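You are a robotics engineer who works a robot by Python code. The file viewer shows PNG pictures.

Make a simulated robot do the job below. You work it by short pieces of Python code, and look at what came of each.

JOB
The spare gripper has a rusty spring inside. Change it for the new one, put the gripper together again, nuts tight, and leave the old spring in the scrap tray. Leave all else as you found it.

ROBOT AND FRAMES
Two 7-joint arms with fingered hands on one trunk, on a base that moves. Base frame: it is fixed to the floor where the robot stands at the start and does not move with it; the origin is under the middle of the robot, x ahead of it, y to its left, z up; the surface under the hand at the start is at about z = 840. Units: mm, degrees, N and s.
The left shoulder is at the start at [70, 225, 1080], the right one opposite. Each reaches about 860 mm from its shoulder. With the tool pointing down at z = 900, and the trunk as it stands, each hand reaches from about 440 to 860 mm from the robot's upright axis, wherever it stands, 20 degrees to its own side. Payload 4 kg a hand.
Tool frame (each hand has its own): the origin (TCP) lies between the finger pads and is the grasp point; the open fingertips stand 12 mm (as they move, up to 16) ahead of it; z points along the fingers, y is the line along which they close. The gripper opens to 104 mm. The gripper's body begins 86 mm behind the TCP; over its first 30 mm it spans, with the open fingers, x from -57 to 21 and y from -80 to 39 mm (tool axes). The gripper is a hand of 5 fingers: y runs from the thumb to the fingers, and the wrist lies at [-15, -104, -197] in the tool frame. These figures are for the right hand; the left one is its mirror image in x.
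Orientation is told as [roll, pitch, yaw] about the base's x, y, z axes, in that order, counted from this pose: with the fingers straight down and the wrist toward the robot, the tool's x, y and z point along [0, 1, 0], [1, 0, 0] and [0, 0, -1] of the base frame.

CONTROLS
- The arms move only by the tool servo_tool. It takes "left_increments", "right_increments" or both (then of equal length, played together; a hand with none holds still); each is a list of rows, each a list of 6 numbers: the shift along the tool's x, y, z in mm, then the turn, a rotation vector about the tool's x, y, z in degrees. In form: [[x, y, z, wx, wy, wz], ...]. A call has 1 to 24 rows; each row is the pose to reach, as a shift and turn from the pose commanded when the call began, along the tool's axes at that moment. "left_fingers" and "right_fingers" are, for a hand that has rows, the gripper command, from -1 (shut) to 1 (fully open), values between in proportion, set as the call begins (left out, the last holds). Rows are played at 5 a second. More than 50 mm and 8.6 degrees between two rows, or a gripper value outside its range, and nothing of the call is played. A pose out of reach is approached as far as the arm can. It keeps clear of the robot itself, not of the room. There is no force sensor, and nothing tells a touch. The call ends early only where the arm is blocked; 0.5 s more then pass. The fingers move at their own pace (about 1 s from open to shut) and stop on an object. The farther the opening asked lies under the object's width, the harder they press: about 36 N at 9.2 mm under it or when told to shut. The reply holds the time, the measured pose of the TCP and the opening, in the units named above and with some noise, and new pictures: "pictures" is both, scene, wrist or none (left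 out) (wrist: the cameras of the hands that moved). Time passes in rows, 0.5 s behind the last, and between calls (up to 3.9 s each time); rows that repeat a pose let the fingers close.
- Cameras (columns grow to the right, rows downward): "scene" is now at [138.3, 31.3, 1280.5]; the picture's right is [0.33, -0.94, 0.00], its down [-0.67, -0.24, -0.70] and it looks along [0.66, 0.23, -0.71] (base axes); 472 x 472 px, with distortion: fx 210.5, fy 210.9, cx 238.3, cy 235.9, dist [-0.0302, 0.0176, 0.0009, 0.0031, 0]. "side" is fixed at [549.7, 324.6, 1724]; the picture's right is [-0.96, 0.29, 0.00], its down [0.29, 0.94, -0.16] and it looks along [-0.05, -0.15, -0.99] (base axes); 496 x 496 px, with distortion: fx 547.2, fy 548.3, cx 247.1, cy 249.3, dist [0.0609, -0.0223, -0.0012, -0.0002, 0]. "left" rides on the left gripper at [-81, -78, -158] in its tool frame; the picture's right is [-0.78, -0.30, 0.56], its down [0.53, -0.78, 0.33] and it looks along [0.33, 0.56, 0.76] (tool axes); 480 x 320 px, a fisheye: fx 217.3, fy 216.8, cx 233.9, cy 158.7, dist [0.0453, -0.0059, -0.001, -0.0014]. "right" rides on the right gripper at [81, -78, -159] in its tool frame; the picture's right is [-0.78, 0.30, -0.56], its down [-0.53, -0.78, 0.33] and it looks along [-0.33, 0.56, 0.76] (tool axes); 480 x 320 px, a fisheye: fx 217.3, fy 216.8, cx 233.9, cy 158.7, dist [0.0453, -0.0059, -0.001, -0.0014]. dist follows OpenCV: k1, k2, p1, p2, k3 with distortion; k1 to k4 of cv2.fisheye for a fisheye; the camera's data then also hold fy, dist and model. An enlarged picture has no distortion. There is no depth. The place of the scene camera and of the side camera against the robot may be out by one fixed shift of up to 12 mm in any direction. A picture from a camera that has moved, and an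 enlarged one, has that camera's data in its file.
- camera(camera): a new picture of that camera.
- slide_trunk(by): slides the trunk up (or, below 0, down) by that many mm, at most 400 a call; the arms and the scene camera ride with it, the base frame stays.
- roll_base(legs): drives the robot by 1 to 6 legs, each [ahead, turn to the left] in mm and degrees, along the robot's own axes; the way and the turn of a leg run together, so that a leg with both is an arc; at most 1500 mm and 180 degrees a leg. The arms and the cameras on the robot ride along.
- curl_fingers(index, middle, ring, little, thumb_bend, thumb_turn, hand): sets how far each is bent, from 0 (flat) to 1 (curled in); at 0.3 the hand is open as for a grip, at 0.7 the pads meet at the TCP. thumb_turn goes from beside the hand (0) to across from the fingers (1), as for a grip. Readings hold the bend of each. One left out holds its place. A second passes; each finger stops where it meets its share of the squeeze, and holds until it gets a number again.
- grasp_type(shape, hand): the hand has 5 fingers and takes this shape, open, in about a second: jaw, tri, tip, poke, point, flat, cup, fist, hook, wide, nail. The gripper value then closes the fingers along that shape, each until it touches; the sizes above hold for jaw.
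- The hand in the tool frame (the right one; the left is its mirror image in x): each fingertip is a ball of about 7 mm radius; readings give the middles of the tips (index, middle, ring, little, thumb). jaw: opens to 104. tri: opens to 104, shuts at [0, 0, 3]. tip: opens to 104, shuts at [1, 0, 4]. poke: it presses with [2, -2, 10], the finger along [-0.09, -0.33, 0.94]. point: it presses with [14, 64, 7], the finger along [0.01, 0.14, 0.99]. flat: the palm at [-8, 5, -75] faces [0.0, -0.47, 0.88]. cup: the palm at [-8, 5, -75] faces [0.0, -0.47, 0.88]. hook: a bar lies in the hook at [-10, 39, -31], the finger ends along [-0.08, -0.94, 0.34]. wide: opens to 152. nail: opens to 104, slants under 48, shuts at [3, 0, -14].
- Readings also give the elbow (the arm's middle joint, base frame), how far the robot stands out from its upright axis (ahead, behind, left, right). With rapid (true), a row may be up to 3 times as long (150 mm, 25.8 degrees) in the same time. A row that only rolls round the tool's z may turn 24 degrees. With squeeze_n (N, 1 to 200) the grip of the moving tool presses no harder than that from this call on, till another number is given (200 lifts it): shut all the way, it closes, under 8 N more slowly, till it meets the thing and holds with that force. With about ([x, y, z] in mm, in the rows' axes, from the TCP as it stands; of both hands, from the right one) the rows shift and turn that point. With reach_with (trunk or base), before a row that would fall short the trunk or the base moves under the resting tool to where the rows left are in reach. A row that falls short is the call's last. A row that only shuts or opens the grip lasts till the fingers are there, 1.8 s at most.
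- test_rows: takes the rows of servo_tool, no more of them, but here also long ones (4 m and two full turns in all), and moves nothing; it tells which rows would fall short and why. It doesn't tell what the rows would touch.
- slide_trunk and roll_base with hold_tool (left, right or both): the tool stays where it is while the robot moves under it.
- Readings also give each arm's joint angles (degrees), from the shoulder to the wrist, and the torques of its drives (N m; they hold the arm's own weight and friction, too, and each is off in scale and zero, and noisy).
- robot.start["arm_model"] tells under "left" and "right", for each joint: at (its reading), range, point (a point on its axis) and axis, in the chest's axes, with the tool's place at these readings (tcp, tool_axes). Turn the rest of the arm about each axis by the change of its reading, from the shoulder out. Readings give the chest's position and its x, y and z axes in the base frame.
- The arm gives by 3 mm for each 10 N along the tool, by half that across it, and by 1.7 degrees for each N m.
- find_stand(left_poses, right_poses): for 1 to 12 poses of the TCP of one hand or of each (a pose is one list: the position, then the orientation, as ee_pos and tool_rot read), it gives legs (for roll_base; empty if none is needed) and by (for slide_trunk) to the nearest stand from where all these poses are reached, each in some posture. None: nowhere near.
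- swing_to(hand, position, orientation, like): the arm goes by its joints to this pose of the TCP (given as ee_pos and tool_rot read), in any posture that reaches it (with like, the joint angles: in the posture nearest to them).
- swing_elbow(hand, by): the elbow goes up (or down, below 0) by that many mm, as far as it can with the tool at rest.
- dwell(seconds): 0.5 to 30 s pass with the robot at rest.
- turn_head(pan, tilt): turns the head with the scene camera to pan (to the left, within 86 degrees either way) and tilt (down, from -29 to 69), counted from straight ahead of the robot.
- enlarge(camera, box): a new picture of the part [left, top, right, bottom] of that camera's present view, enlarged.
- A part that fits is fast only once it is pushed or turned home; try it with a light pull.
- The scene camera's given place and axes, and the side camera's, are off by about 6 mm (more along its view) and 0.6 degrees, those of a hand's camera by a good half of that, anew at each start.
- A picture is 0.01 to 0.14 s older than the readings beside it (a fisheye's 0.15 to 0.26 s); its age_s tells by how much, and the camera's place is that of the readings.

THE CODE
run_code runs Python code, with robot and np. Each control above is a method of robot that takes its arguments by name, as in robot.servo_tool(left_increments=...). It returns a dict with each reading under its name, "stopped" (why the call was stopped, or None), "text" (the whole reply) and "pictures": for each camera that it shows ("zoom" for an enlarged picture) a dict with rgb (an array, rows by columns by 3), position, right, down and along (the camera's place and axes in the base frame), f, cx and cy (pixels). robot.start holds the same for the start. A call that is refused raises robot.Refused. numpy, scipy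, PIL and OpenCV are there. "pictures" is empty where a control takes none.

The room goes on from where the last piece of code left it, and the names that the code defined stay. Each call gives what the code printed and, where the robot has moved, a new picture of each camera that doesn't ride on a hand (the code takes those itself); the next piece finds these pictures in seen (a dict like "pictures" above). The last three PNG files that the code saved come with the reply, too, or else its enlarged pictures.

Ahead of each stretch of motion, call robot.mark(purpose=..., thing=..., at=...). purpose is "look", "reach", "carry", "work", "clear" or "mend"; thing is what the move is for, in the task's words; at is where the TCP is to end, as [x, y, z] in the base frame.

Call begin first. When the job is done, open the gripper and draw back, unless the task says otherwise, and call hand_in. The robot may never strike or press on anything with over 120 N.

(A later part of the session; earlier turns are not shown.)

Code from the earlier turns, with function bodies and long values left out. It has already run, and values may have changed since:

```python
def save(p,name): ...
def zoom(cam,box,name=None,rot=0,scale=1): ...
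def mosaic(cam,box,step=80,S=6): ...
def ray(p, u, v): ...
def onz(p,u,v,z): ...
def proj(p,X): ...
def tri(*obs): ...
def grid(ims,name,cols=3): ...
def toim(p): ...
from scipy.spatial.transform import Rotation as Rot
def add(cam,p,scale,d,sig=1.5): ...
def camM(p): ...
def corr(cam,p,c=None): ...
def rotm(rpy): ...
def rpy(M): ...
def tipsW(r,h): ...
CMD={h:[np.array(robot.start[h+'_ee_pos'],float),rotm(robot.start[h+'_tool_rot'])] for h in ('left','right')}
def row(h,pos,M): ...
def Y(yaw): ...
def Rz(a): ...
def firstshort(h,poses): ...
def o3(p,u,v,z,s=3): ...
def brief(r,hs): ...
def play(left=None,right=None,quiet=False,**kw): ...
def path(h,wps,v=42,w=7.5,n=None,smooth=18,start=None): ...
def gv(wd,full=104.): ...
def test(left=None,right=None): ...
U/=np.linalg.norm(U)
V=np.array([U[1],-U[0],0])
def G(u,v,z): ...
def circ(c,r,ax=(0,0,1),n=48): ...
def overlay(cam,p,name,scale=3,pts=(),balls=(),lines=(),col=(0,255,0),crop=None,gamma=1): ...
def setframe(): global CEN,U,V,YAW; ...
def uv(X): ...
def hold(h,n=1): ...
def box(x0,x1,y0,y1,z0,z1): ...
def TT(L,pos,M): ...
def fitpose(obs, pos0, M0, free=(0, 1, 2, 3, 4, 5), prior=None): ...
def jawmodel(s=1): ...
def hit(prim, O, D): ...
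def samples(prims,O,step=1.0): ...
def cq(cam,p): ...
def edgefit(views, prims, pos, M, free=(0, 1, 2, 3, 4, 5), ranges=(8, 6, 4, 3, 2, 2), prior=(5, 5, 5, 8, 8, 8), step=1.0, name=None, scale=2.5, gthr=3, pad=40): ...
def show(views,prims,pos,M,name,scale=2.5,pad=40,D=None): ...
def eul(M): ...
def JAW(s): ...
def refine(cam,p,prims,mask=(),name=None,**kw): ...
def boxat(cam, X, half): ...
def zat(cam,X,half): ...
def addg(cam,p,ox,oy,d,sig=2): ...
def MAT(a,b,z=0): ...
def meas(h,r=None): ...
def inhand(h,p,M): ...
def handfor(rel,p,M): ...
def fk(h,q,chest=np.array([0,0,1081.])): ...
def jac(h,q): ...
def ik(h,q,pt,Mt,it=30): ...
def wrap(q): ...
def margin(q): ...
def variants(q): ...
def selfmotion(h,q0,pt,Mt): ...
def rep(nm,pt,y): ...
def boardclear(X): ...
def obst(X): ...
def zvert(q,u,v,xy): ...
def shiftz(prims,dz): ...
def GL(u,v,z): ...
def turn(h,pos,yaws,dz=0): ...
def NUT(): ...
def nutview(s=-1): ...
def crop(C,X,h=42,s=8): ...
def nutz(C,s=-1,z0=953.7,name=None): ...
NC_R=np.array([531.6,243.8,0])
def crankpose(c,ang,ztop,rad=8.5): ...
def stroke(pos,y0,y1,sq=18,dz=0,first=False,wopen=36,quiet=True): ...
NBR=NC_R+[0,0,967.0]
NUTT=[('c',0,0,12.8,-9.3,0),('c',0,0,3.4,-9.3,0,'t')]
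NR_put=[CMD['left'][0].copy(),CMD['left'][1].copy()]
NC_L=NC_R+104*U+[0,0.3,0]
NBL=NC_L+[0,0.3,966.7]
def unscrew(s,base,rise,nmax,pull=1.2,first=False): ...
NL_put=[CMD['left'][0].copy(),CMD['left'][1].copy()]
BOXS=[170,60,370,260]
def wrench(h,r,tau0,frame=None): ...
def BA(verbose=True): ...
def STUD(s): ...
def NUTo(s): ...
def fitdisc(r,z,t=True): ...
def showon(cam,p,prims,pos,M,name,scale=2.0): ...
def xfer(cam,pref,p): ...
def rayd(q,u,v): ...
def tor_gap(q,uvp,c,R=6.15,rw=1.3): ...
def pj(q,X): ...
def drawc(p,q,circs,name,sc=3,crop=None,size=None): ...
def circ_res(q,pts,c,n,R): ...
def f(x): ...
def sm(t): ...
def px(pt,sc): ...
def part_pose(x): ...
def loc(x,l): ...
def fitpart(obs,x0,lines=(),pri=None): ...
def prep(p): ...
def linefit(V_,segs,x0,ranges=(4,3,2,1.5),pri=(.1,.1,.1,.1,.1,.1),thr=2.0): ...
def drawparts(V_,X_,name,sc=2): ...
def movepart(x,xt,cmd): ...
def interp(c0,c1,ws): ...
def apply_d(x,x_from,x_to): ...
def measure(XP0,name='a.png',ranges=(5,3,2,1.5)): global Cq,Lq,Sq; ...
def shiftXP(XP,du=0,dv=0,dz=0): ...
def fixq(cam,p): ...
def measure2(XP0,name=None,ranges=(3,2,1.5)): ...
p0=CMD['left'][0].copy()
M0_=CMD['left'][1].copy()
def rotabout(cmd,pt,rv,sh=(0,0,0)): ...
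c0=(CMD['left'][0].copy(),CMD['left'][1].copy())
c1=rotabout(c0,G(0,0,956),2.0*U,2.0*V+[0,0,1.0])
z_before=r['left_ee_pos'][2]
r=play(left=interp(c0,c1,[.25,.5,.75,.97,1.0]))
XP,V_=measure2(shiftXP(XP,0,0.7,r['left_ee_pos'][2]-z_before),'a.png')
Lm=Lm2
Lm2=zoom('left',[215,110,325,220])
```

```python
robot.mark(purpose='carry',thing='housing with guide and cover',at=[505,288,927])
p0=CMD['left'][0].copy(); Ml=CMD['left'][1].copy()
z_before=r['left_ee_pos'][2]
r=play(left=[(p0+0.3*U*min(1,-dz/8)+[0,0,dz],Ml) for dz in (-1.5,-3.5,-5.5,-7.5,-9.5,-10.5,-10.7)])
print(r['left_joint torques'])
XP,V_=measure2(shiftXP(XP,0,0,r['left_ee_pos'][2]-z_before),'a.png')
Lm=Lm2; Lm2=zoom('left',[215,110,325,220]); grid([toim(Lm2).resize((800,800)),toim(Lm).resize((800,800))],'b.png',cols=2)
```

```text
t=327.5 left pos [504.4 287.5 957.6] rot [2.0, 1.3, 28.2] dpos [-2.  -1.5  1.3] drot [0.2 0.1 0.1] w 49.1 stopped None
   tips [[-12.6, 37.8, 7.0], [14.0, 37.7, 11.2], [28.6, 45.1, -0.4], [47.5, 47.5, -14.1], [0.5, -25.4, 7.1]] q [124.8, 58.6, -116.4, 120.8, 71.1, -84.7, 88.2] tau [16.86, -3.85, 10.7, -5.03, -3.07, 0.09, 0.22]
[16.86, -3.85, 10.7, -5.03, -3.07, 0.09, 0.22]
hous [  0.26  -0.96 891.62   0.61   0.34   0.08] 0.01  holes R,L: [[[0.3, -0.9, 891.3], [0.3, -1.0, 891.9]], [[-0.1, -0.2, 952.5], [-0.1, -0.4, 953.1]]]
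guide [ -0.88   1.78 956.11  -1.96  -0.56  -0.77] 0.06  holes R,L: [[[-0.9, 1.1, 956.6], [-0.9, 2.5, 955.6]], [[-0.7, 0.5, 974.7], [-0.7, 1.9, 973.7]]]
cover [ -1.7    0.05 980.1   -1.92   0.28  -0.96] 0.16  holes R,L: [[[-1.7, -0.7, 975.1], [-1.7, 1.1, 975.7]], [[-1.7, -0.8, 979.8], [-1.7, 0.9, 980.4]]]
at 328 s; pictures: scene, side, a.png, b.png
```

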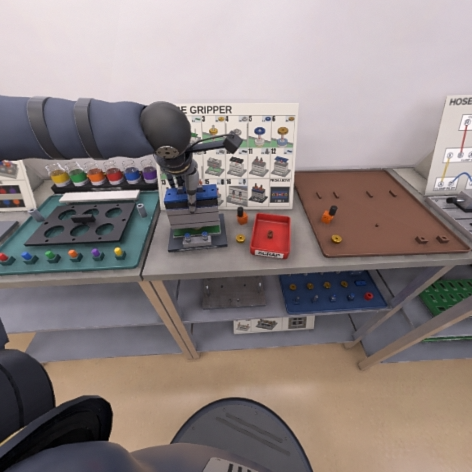

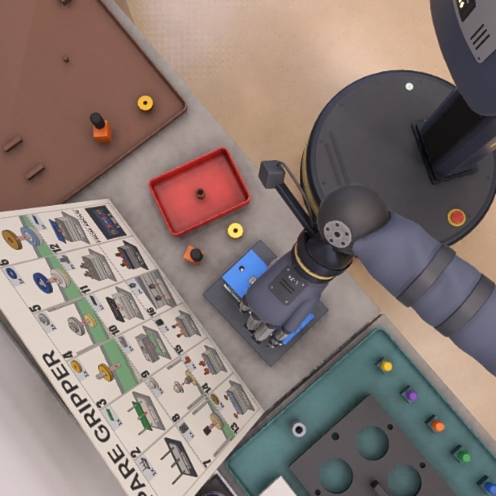

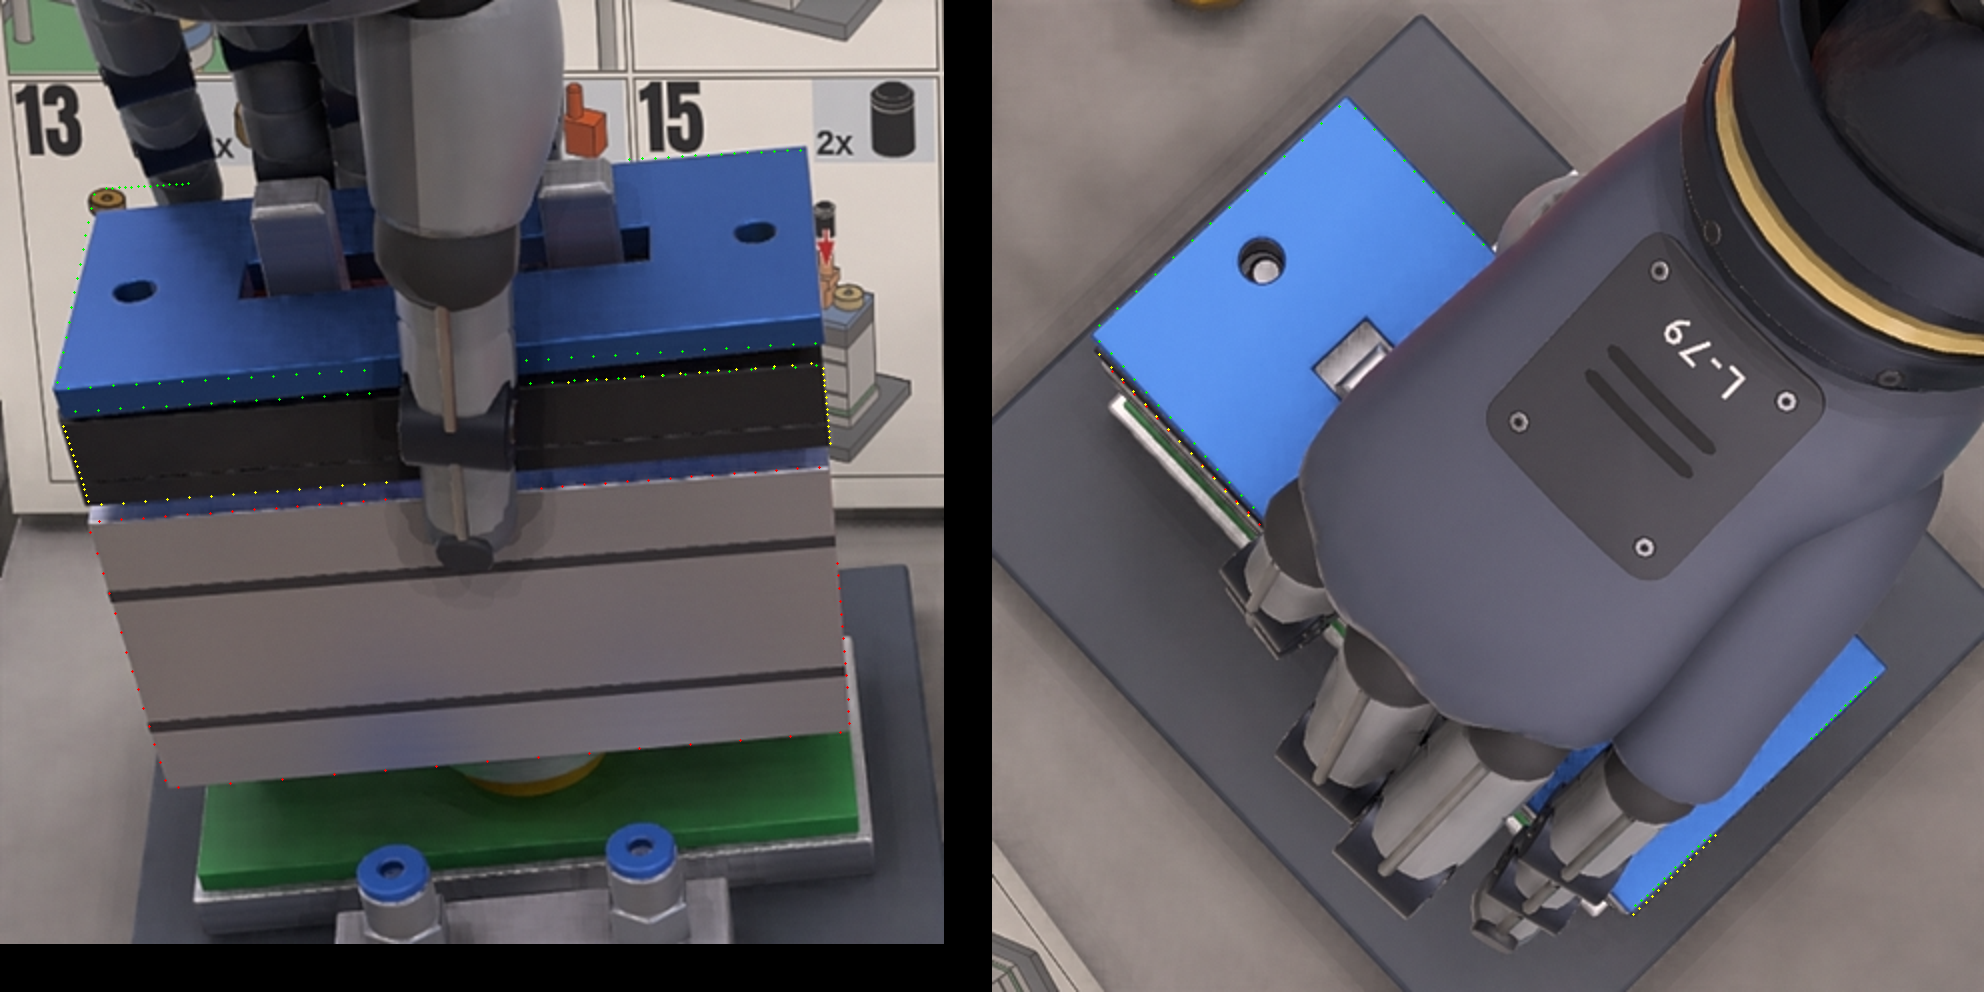

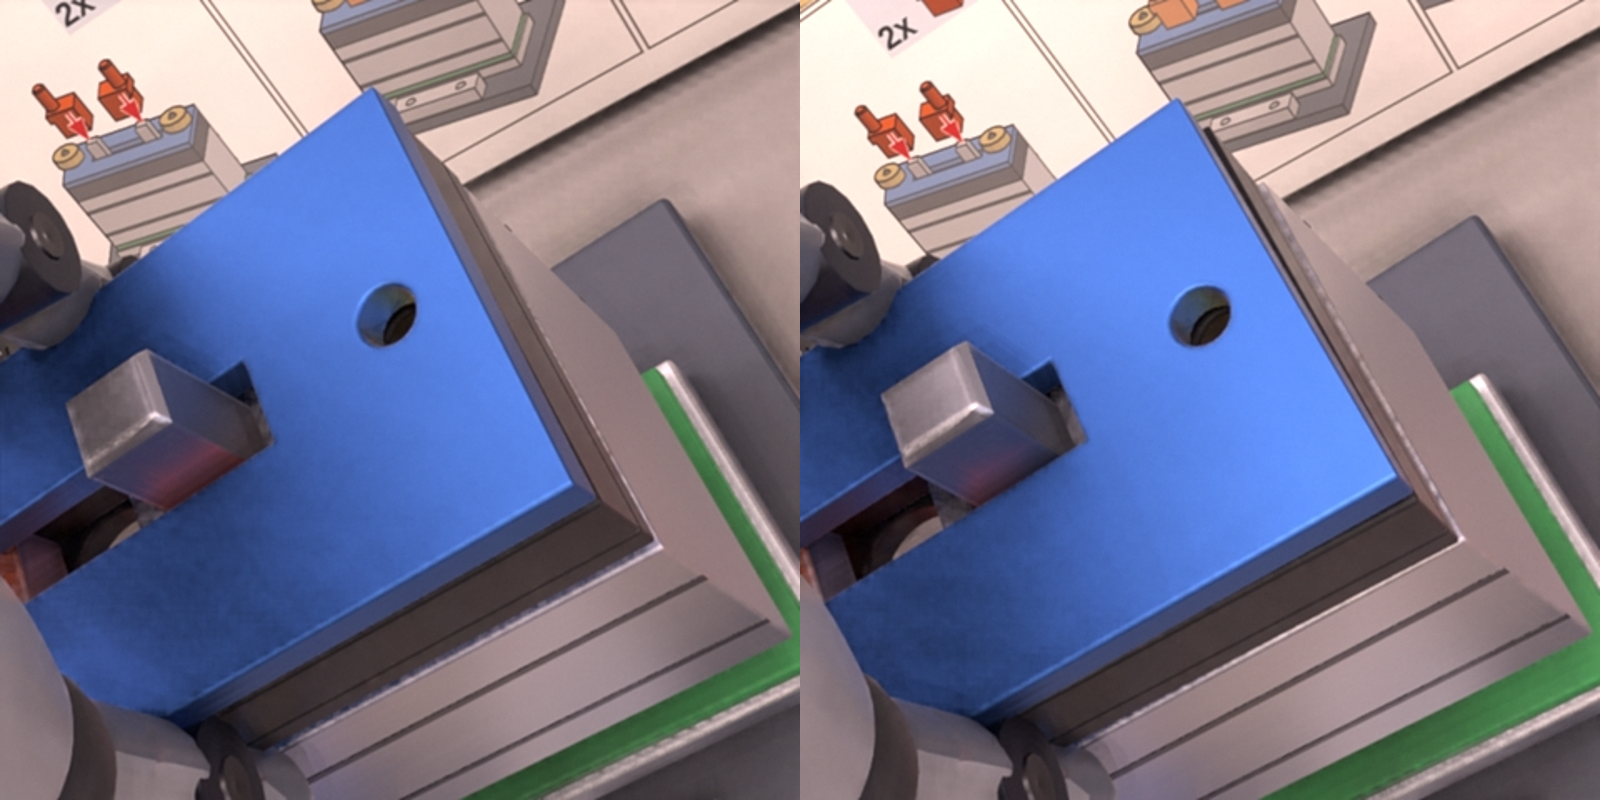

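```python
X0={'hous':XP['hous'].copy(),'guide':np.array([-0.8,0.8,956.3,0,-0.6,-0.7]),'cover':np.array([-1.3,-0.3,981.2,0.5,-1.6,-0.9])}
XP,V_=measure2(X0,'a.png')
Sa=fixq('side',zat('side',G(-52,0,975),8))
drawc(Sa,Sa['_q'],[(-52,0,970,1.9,'red')]+[(-52+uv(loc(XP['cover'],(-52,0,0)))[0]+52,uv(loc(XP['cover'],(-52,0,0)))[1],loc(XP['cover'],(-52,0,0))[2],3.7,'lime')],'b.png',sc=2)
```

```text
hous [  0.26  -0.95 891.59   0.61   0.33   0.05] 0.01  holes R,L: [[[0.3, -0.9, 891.3], [0.3, -1.0, 891.9]], [[-0.1, -0.2, 952.5], [-0.1, -0.3, 953.1]]]
guide [ -0.74   0.56 954.98   1.46  -0.03  -0.73] 0.08  holes R,L: [[[-0.7, -0.1, 955.0], [-0.7, 1.2, 954.9]], [[-0.7, 0.4, 973.1], [-0.7, 1.7, 973.0]]]
cover [ -1.39  -0.19 980.35   2.1   -1.67  -0.41] 0.14  holes R,L: [[[-1.5, -0.7, 977.2], [-1.6, -0.0, 974.1]], [[-1.4, -0.5, 981.9], [-1.4, 0.2, 978.8]]]
at 328 s; pictures: a.png, b.png
```

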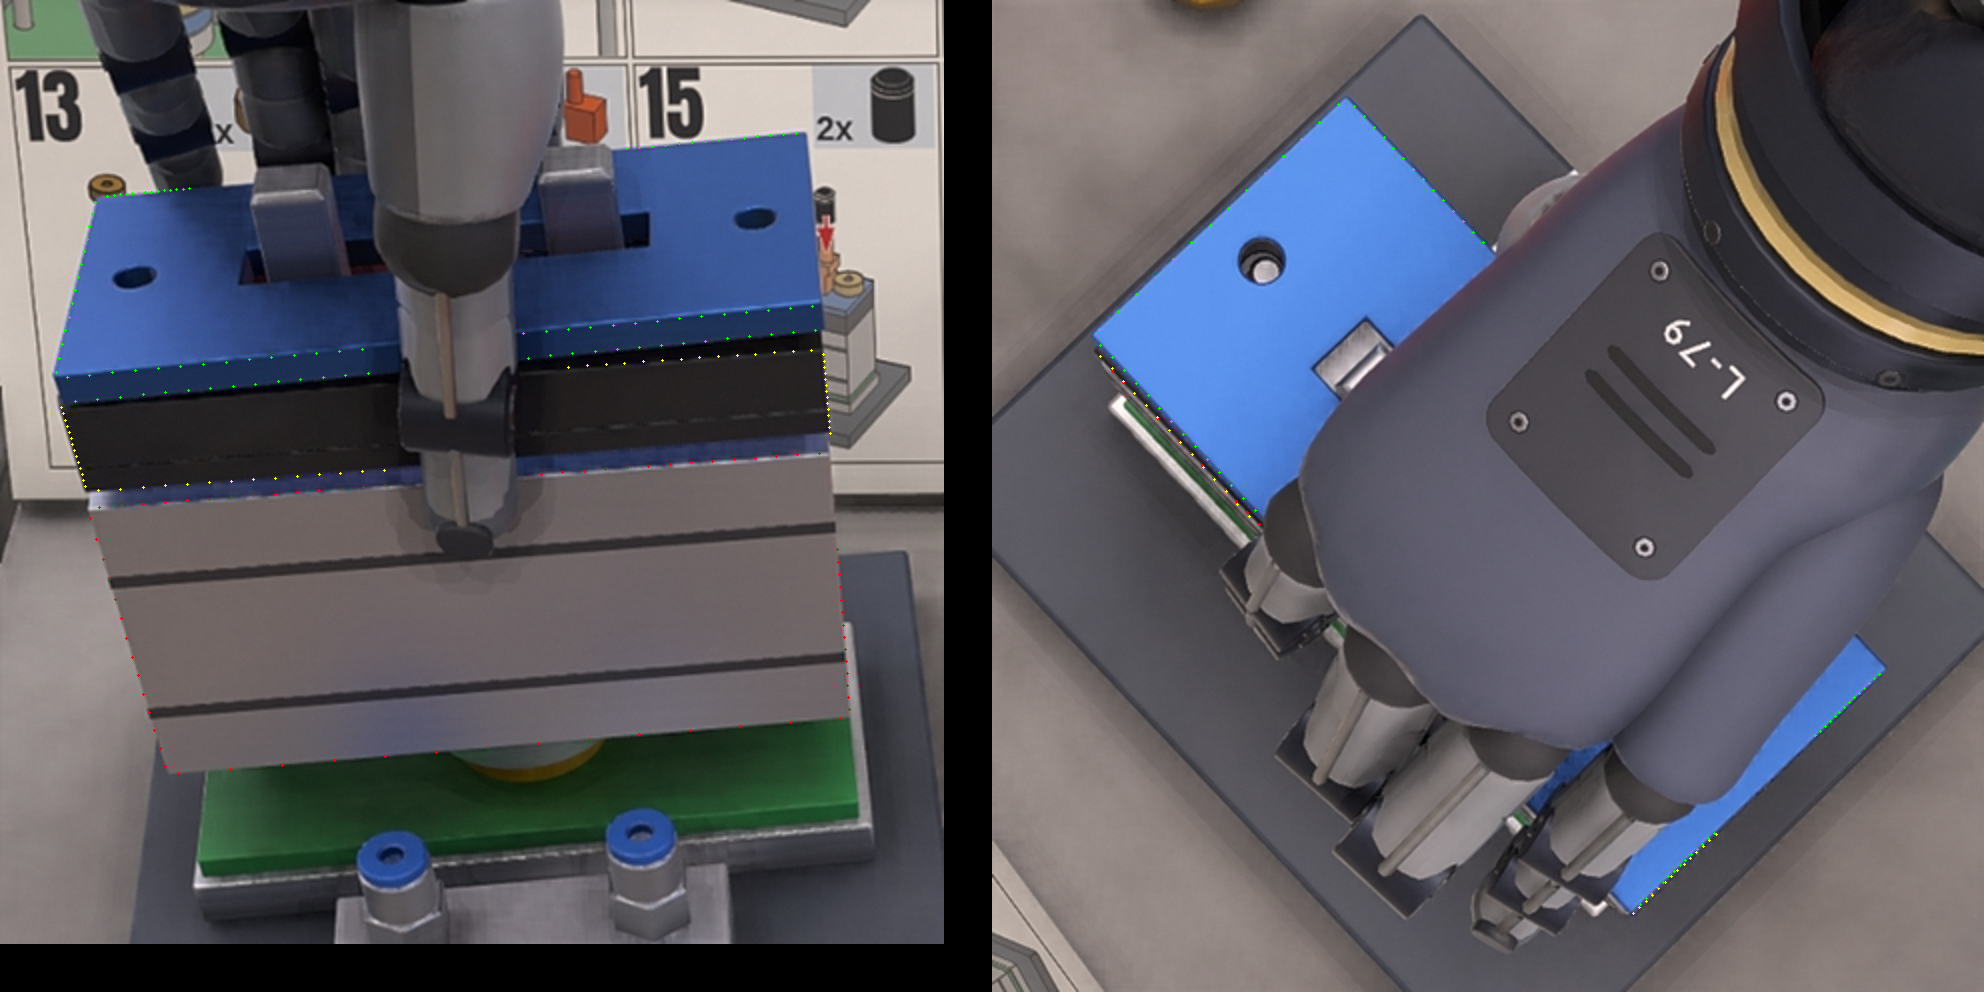

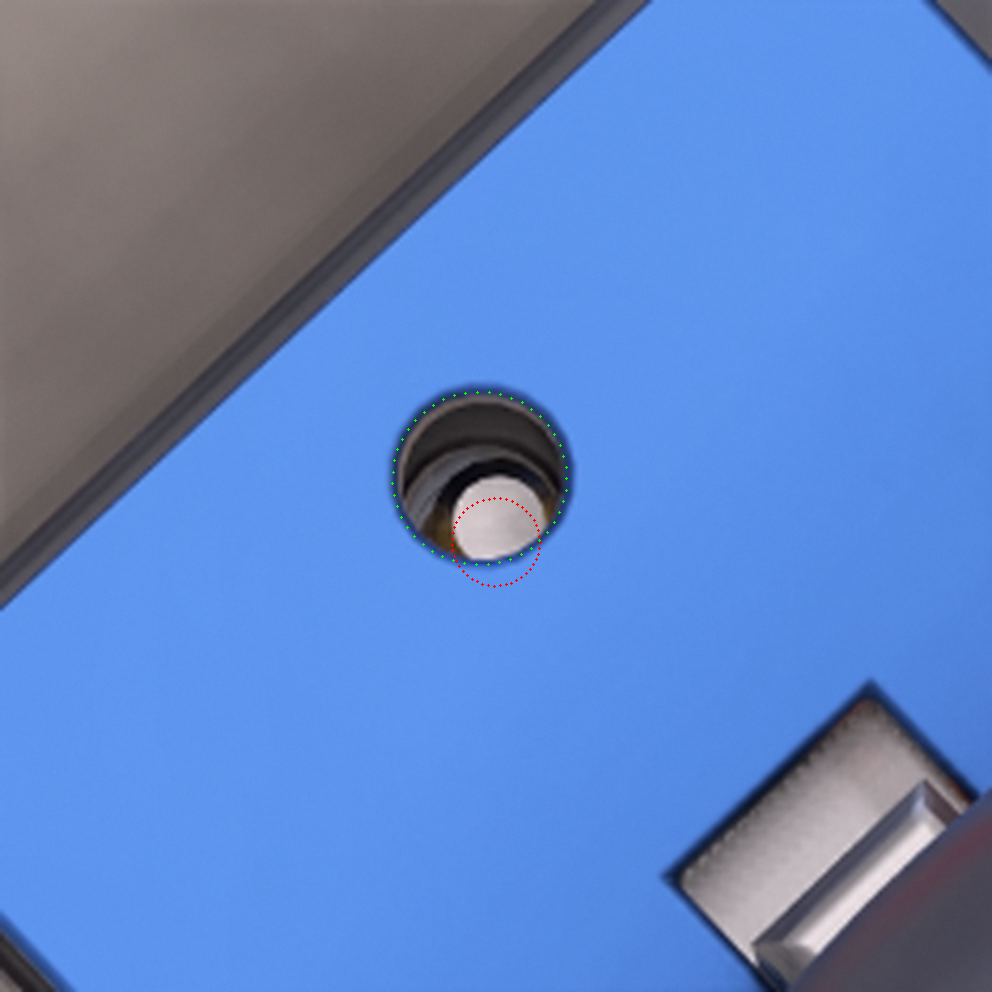

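```python
p0=CMD['left'][0].copy(); Ml=CMD['left'][1].copy()
z_before=r['left_ee_pos'][2]
r=play(left=[(p0+(0.5*U-0.3*V)*min(1,-dz/3)+[0,0,dz],Ml) for dz in (-1.5,-3.5,-5.5,-7.5,-9.5,-11.5,-12.5,-12.7)])
print(r['left_joint torques'])
XP,V_=measure2(shiftXP(XP,0,0,r['left_ee_pos'][2]-z_before),'a.png')
Lm=Lm2; Lm2=zoom('left',[215,110,325,220]); grid([toim(Lm2).resize((800,800)),toim(Lm).resize((800,800))],'b.png',cols=2)
```

```text
t=329.4 left pos [503.6 286.9 947. ] rot [1.9, 1.1, 28.2] dpos [-2.3 -2.4  3.4] drot [ 0.2 -0.1  0.1] w 43.7 stopped None
   tips [[-10.8, 36.3, 8.3], [13.8, 33.2, 11.4], [28.6, 45.1, -0.4], [48.6, 43.3, -13.2], [-0.5, -22.2, 5.7]] q [123.5, 58.9, -116.7, 121.4, 69.5, -84.1, 89.2] tau [15.55, -3.09, 9.06, -4.2, -2.61, -0.17, 0.02]
[15.55, -3.09, 9.06, -4.2, -2.61, -0.17, 0.02]
hous [  0.49  -0.12 881.87   1.53   0.85   0.39] 0.1  holes R,L: [[[0.5, 0.2, 881.1], [0.5, -0.5, 882.6]], [[-0.4, 1.9, 942.3], [-0.4, 1.2, 943.8]]]
guide [ -0.07   0.72 944.07  -0.48   1.51  -0.73] 0.08  holes R,L: [[[0.0, 0.1, 942.7], [-0.1, 1.4, 945.4]], [[-0.5, -0.1, 960.8], [-0.6, 1.2, 963.5]]]
cover [ -1.16  -0.62 969.35   0.43   0.98  -0.42] 0.1  holes R,L: [[[-1.1, -1.0, 963.8], [-1.1, -0.3, 965.5]], [[-1.2, -1.0, 968.5], [-1.2, -0.2, 970.2]]]
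at 329 s; pictures: scene, side, a.png, b.png
```

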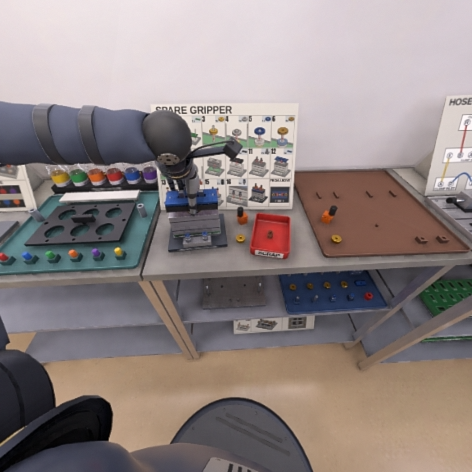

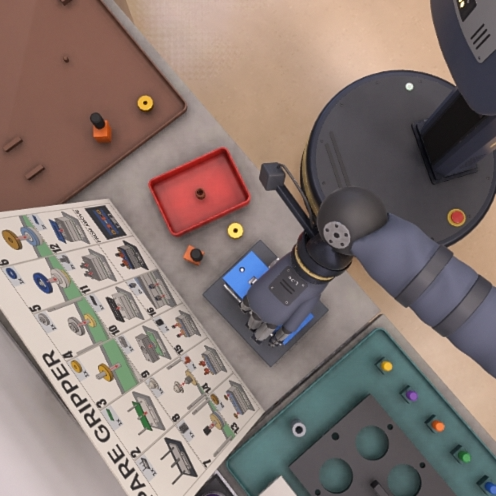

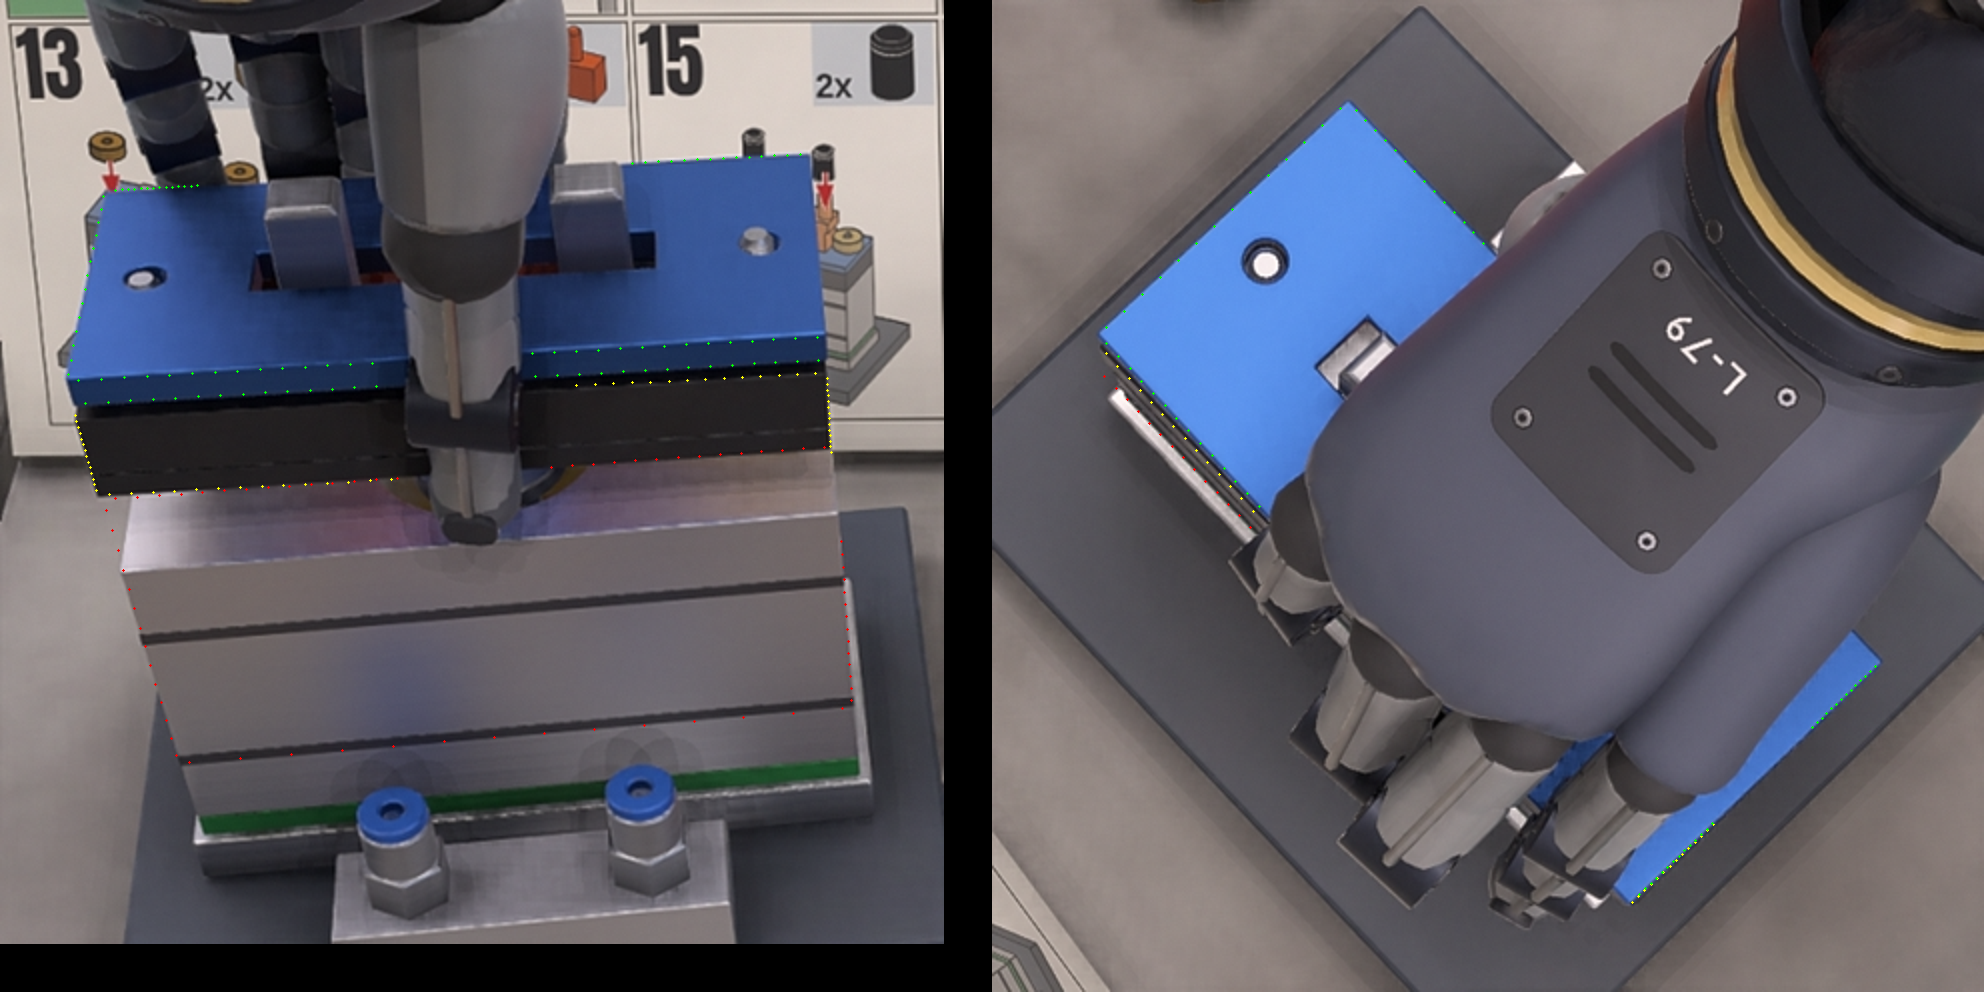

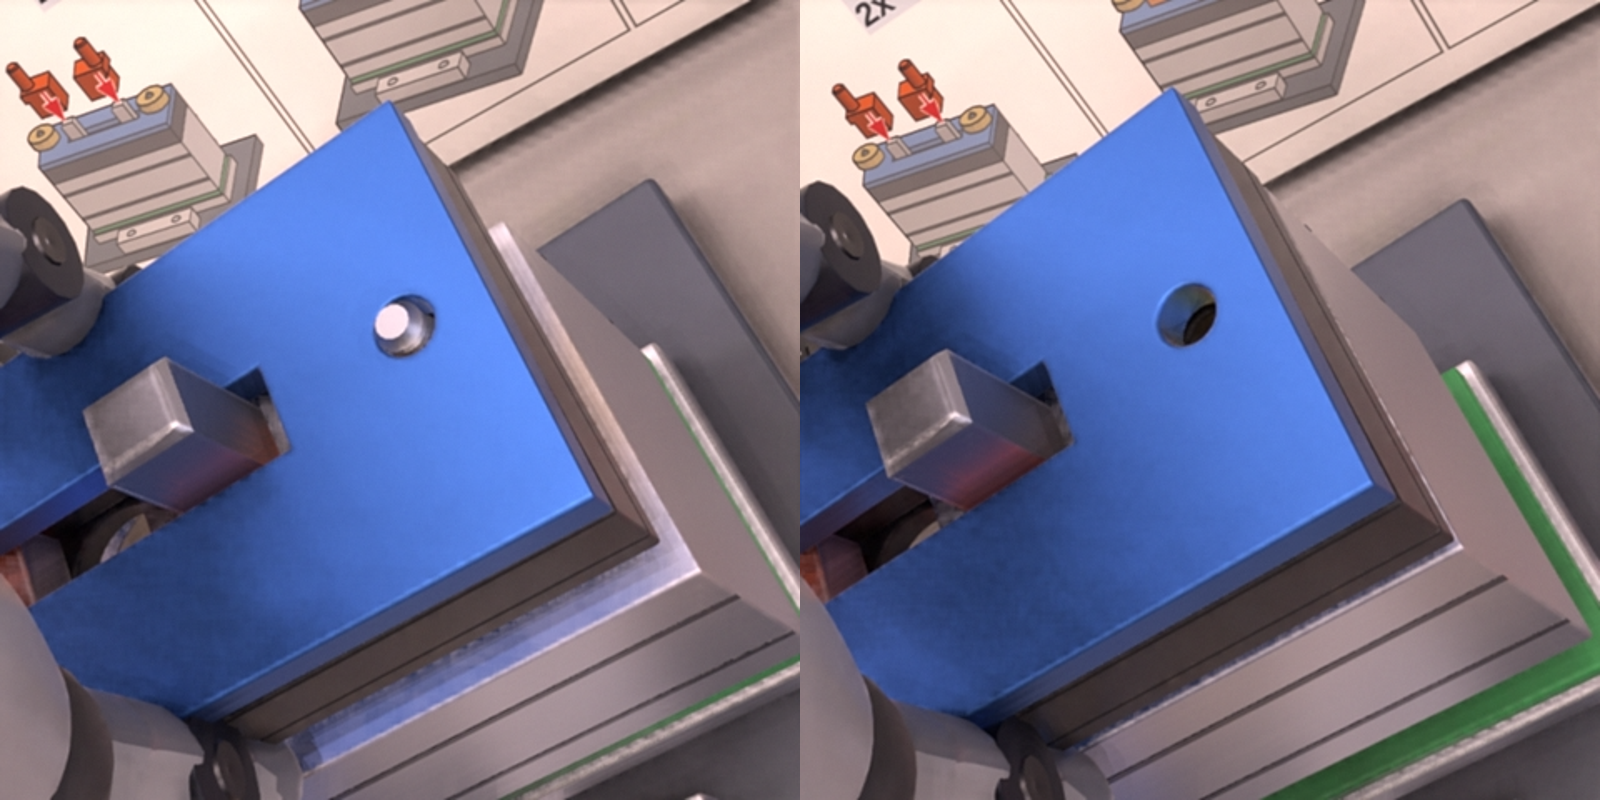

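```python
p0=CMD['left'][0].copy(); Ml=CMD['left'][1].copy()
robot.mark(purpose='clear',thing='housing with guide and cover',at=[506,290,1010])
r=play(left=[(p0+[-0.8,-0.8,1.0],Ml)]*3,left_fingers=gv(74))
X0={'hous':np.array([0,0,868.9,0,0,0.]),'guide':np.array([0,0,930.1,0,0,0.]),'cover':np.array([-0.5,-0.3,952.9,0,0,0.])}
XP,V_=measure2(X0,'a.png')
Lm2=zoom('left',BOXS); toim(Lm2).resize((960,960)).save('b.png')
```

```text
t=331.2 left pos [504.8 289.3 945.3] rot [1.9, 1.3, 28.4] dpos [-0.3  0.8  0.7] drot [0.1 0.1 0.3] w 80.1 stopped None
   tips [[-5.8, 58.5, 3.2], [11.3, 45.2, 4.4], [28.0, 55.7, -0.6], [42.8, 48.8, -16.0], [-0.4, -44.9, 3.2]] q [123.0, 59.0, -116.8, 121.3, 69.2, -83.8, 89.1] tau [12.31, -4.76, 7.22, -1.48, -0.66, -0.04, 0.03]
hous [  0.45   0.58 867.73   0.37   0.3    0.41] 0.08  holes R,L: [[[0.4, 1.0, 867.5], [0.4, 0.2, 868.0]], [[0.1, 1.3, 928.7], [0.1, 0.6, 929.2]]]
guide [ -0.1   -0.41 930.81  -2.17   0.35  -0.22] 0.07  holes R,L: [[[-0.1, -0.6, 930.5], [-0.1, -0.2, 931.1]], [[-0.2, -1.3, 948.6], [-0.2, -0.9, 949.2]]]
cover [ -0.41  -1.23 953.19  -0.86   0.25   0.14] 0.09  holes R,L: [[[-0.4, -1.0, 948.3], [-0.4, -1.3, 948.7]], [[-0.4, -1.1, 953.0], [-0.4, -1.4, 953.4]]]
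at 331 s; pictures: scene, side, a.png, b.png
```

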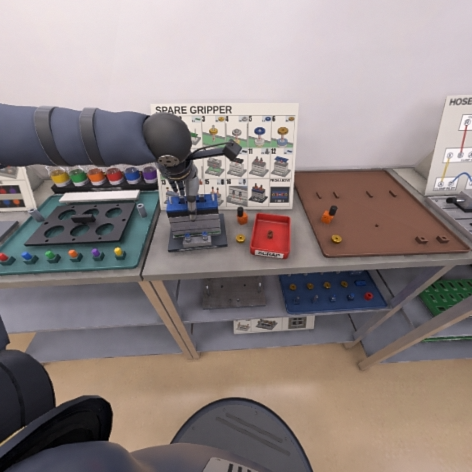

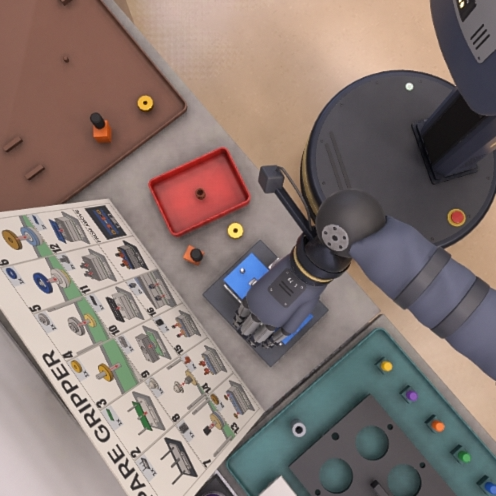

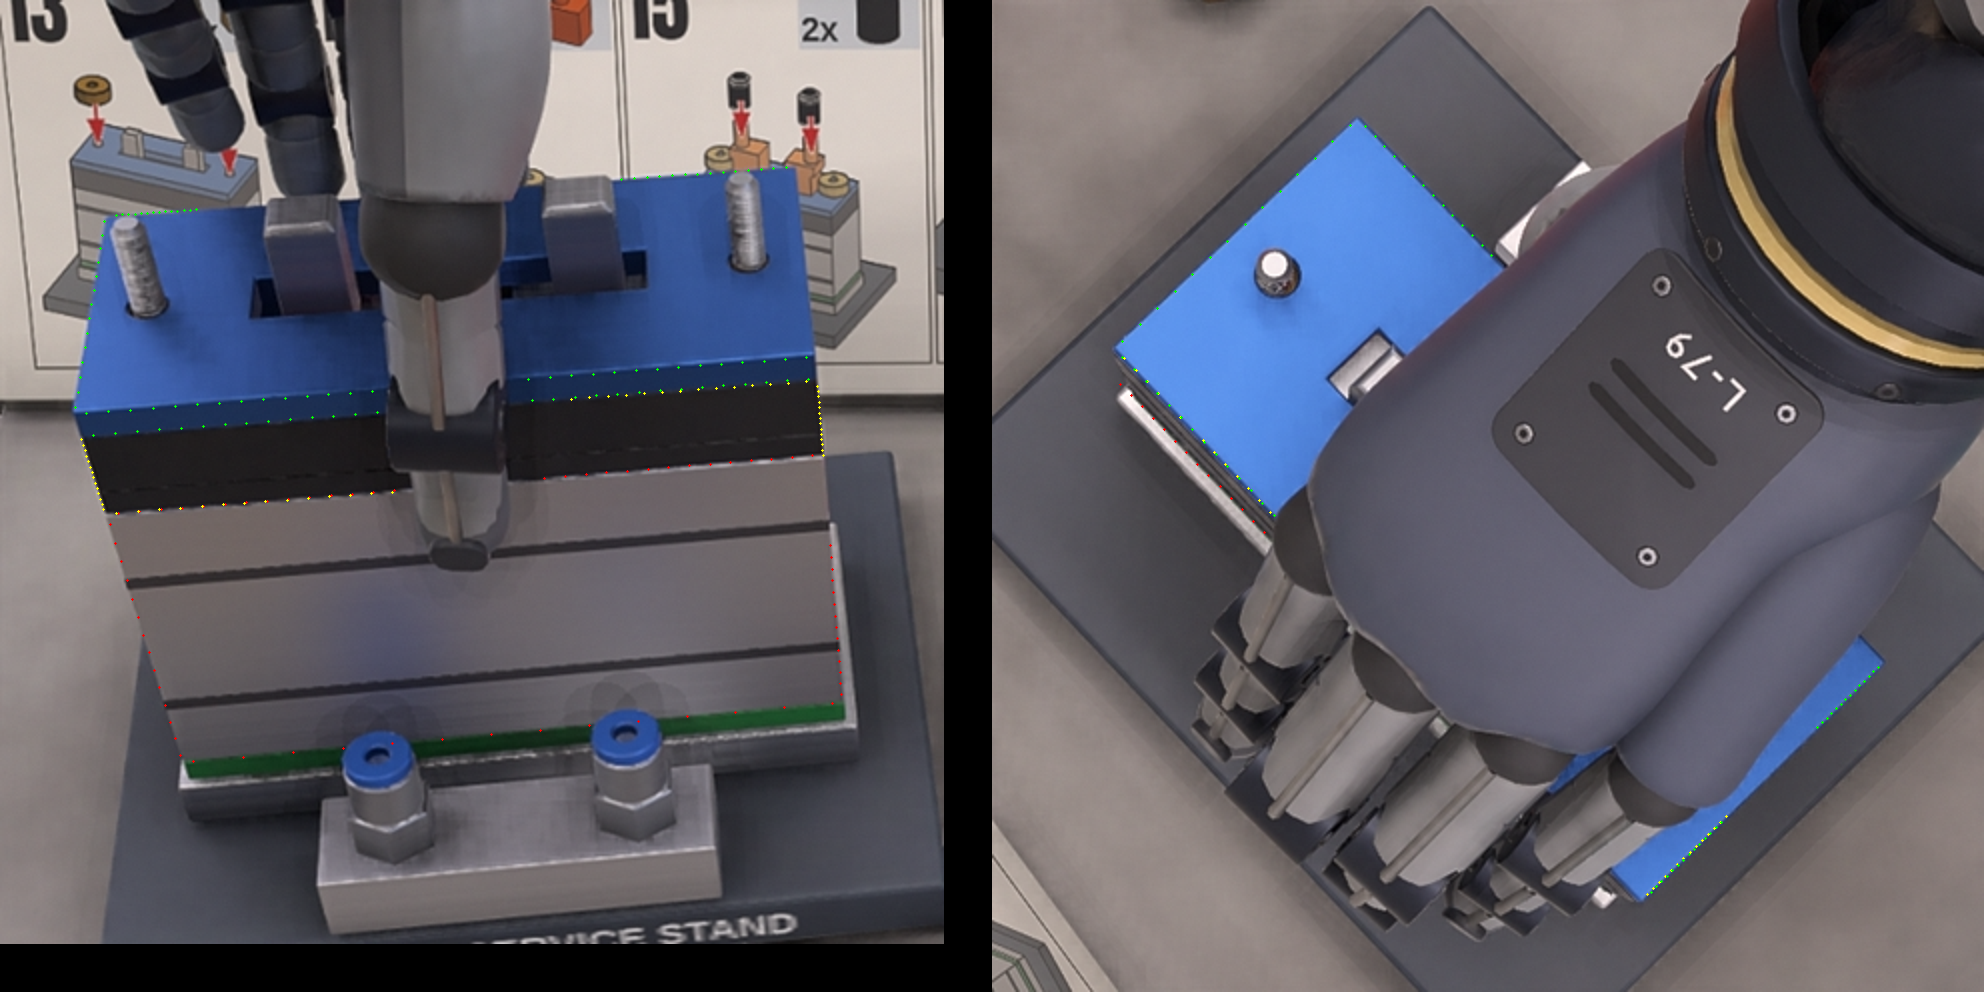

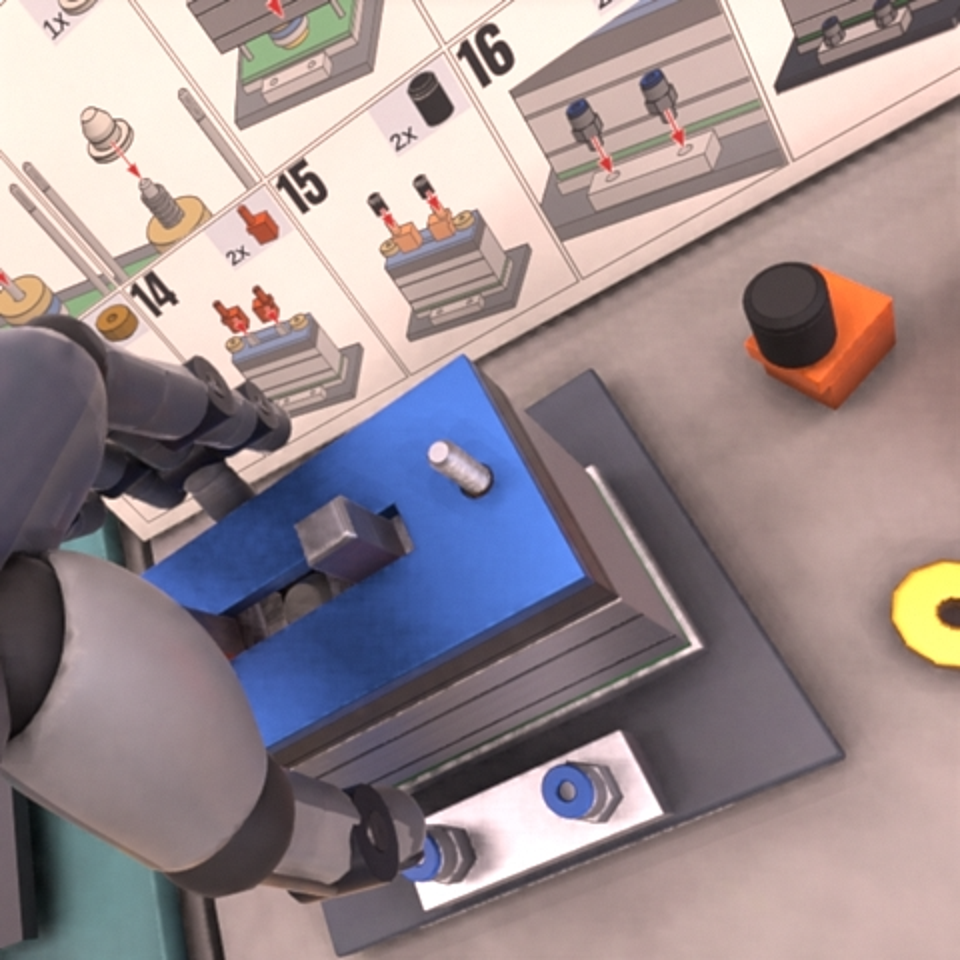

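```python
p0=CMD['left'][0].copy(); e0=rpy(CMD['left'][1])
print(NR_put, NL_put, NUTT, NBR, NBL, NC_R, NC_L)
tg=np.array([521.9,167,1000.])
robot.mark(purpose='reach',thing='right nut',at=[521.9,165.8,854])
pl=path('left',[(p0+[0,0,25],list(e0)),(p0+[0,-4,58],[0.5,0.5,29]),((514,235,1008),37),(tg,45)],v=40)
for p_,M_ in pl: print(p_.round(0),np.round(rpy(M_),1))
r=play(left=pl)
r=robot.grasp_type(shape='tip',hand='left')
Sq=fixq('side',zat('side',G(0,0,960),60)); Cq=fixq('scene',zat('scene',G(0,0,935),33))
grid([toim(Cq).resize((944,944)),toim(Sq).resize((992,992))],'a.png',cols=2)
```

```text
[array([522. , 167. , 853.5]), array([[-0.70710678,  0.70710678,  0.        ],
       [ 0.70710678,  0.70710678,  0.        ],
       [ 0.        ,  0.        , -1.        ]])] [array([602.544, -80.352, 857.7  ]), array([[ 0.25881905,  0.96592583,  0.        ],
       [ 0.96592583, -0.25881905,  0.        ],
       [ 0.        ,  0.        , -1.        ]])] [('c', 0, 0, 12.8, -9.3, 0), ('c', 0, 0, 3.4, -9.3, 0, 't')] [531.6 243.8 967. ] [484.05236456 336.89444504 966.7       ] [531.6 243.8   0. ] [484.05236456 336.59444504   0.        ]
[505. 288. 953.] [ 1.8  1.3 28.1]
[505. 288. 980.] [ 1.6  1.2 28.2]
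[ 507.  272. 1006.] [ 0.2  0.2 31.2]
[ 514.  237. 1008.] [ 0.   0.  36.7]
[ 518.  202. 1006.] [ 0.   0.  41.3]
[ 521.  176. 1002.] [ 0.   0.  44.2]
[ 522.  167. 1000.] [ 0.  0. 45.]
t=333.1 left pos [ 521.2  167.1 1000.7] rot [0.0, 0.2, 44.9] dpos [-0.7  0.1  0.7] drot [-0.1  0.1 -0.1] w 73.1 stopped None
   tips [[-6.0, 44.1, 4.9], [11.3, 45.2, 4.4], [27.7, 44.8, 0.2], [42.6, 46.1, -13.4], [-0.4, -44.9, 3.2]] q [125.0, 32.3, -110.8, 108.8, 84.1, -96.2, 114.6] tau [15.1, -0.73, 6.48, -2.59, -0.72, -0.19, -0.04]
at 335 s; pictures: scene, side, a.png
```

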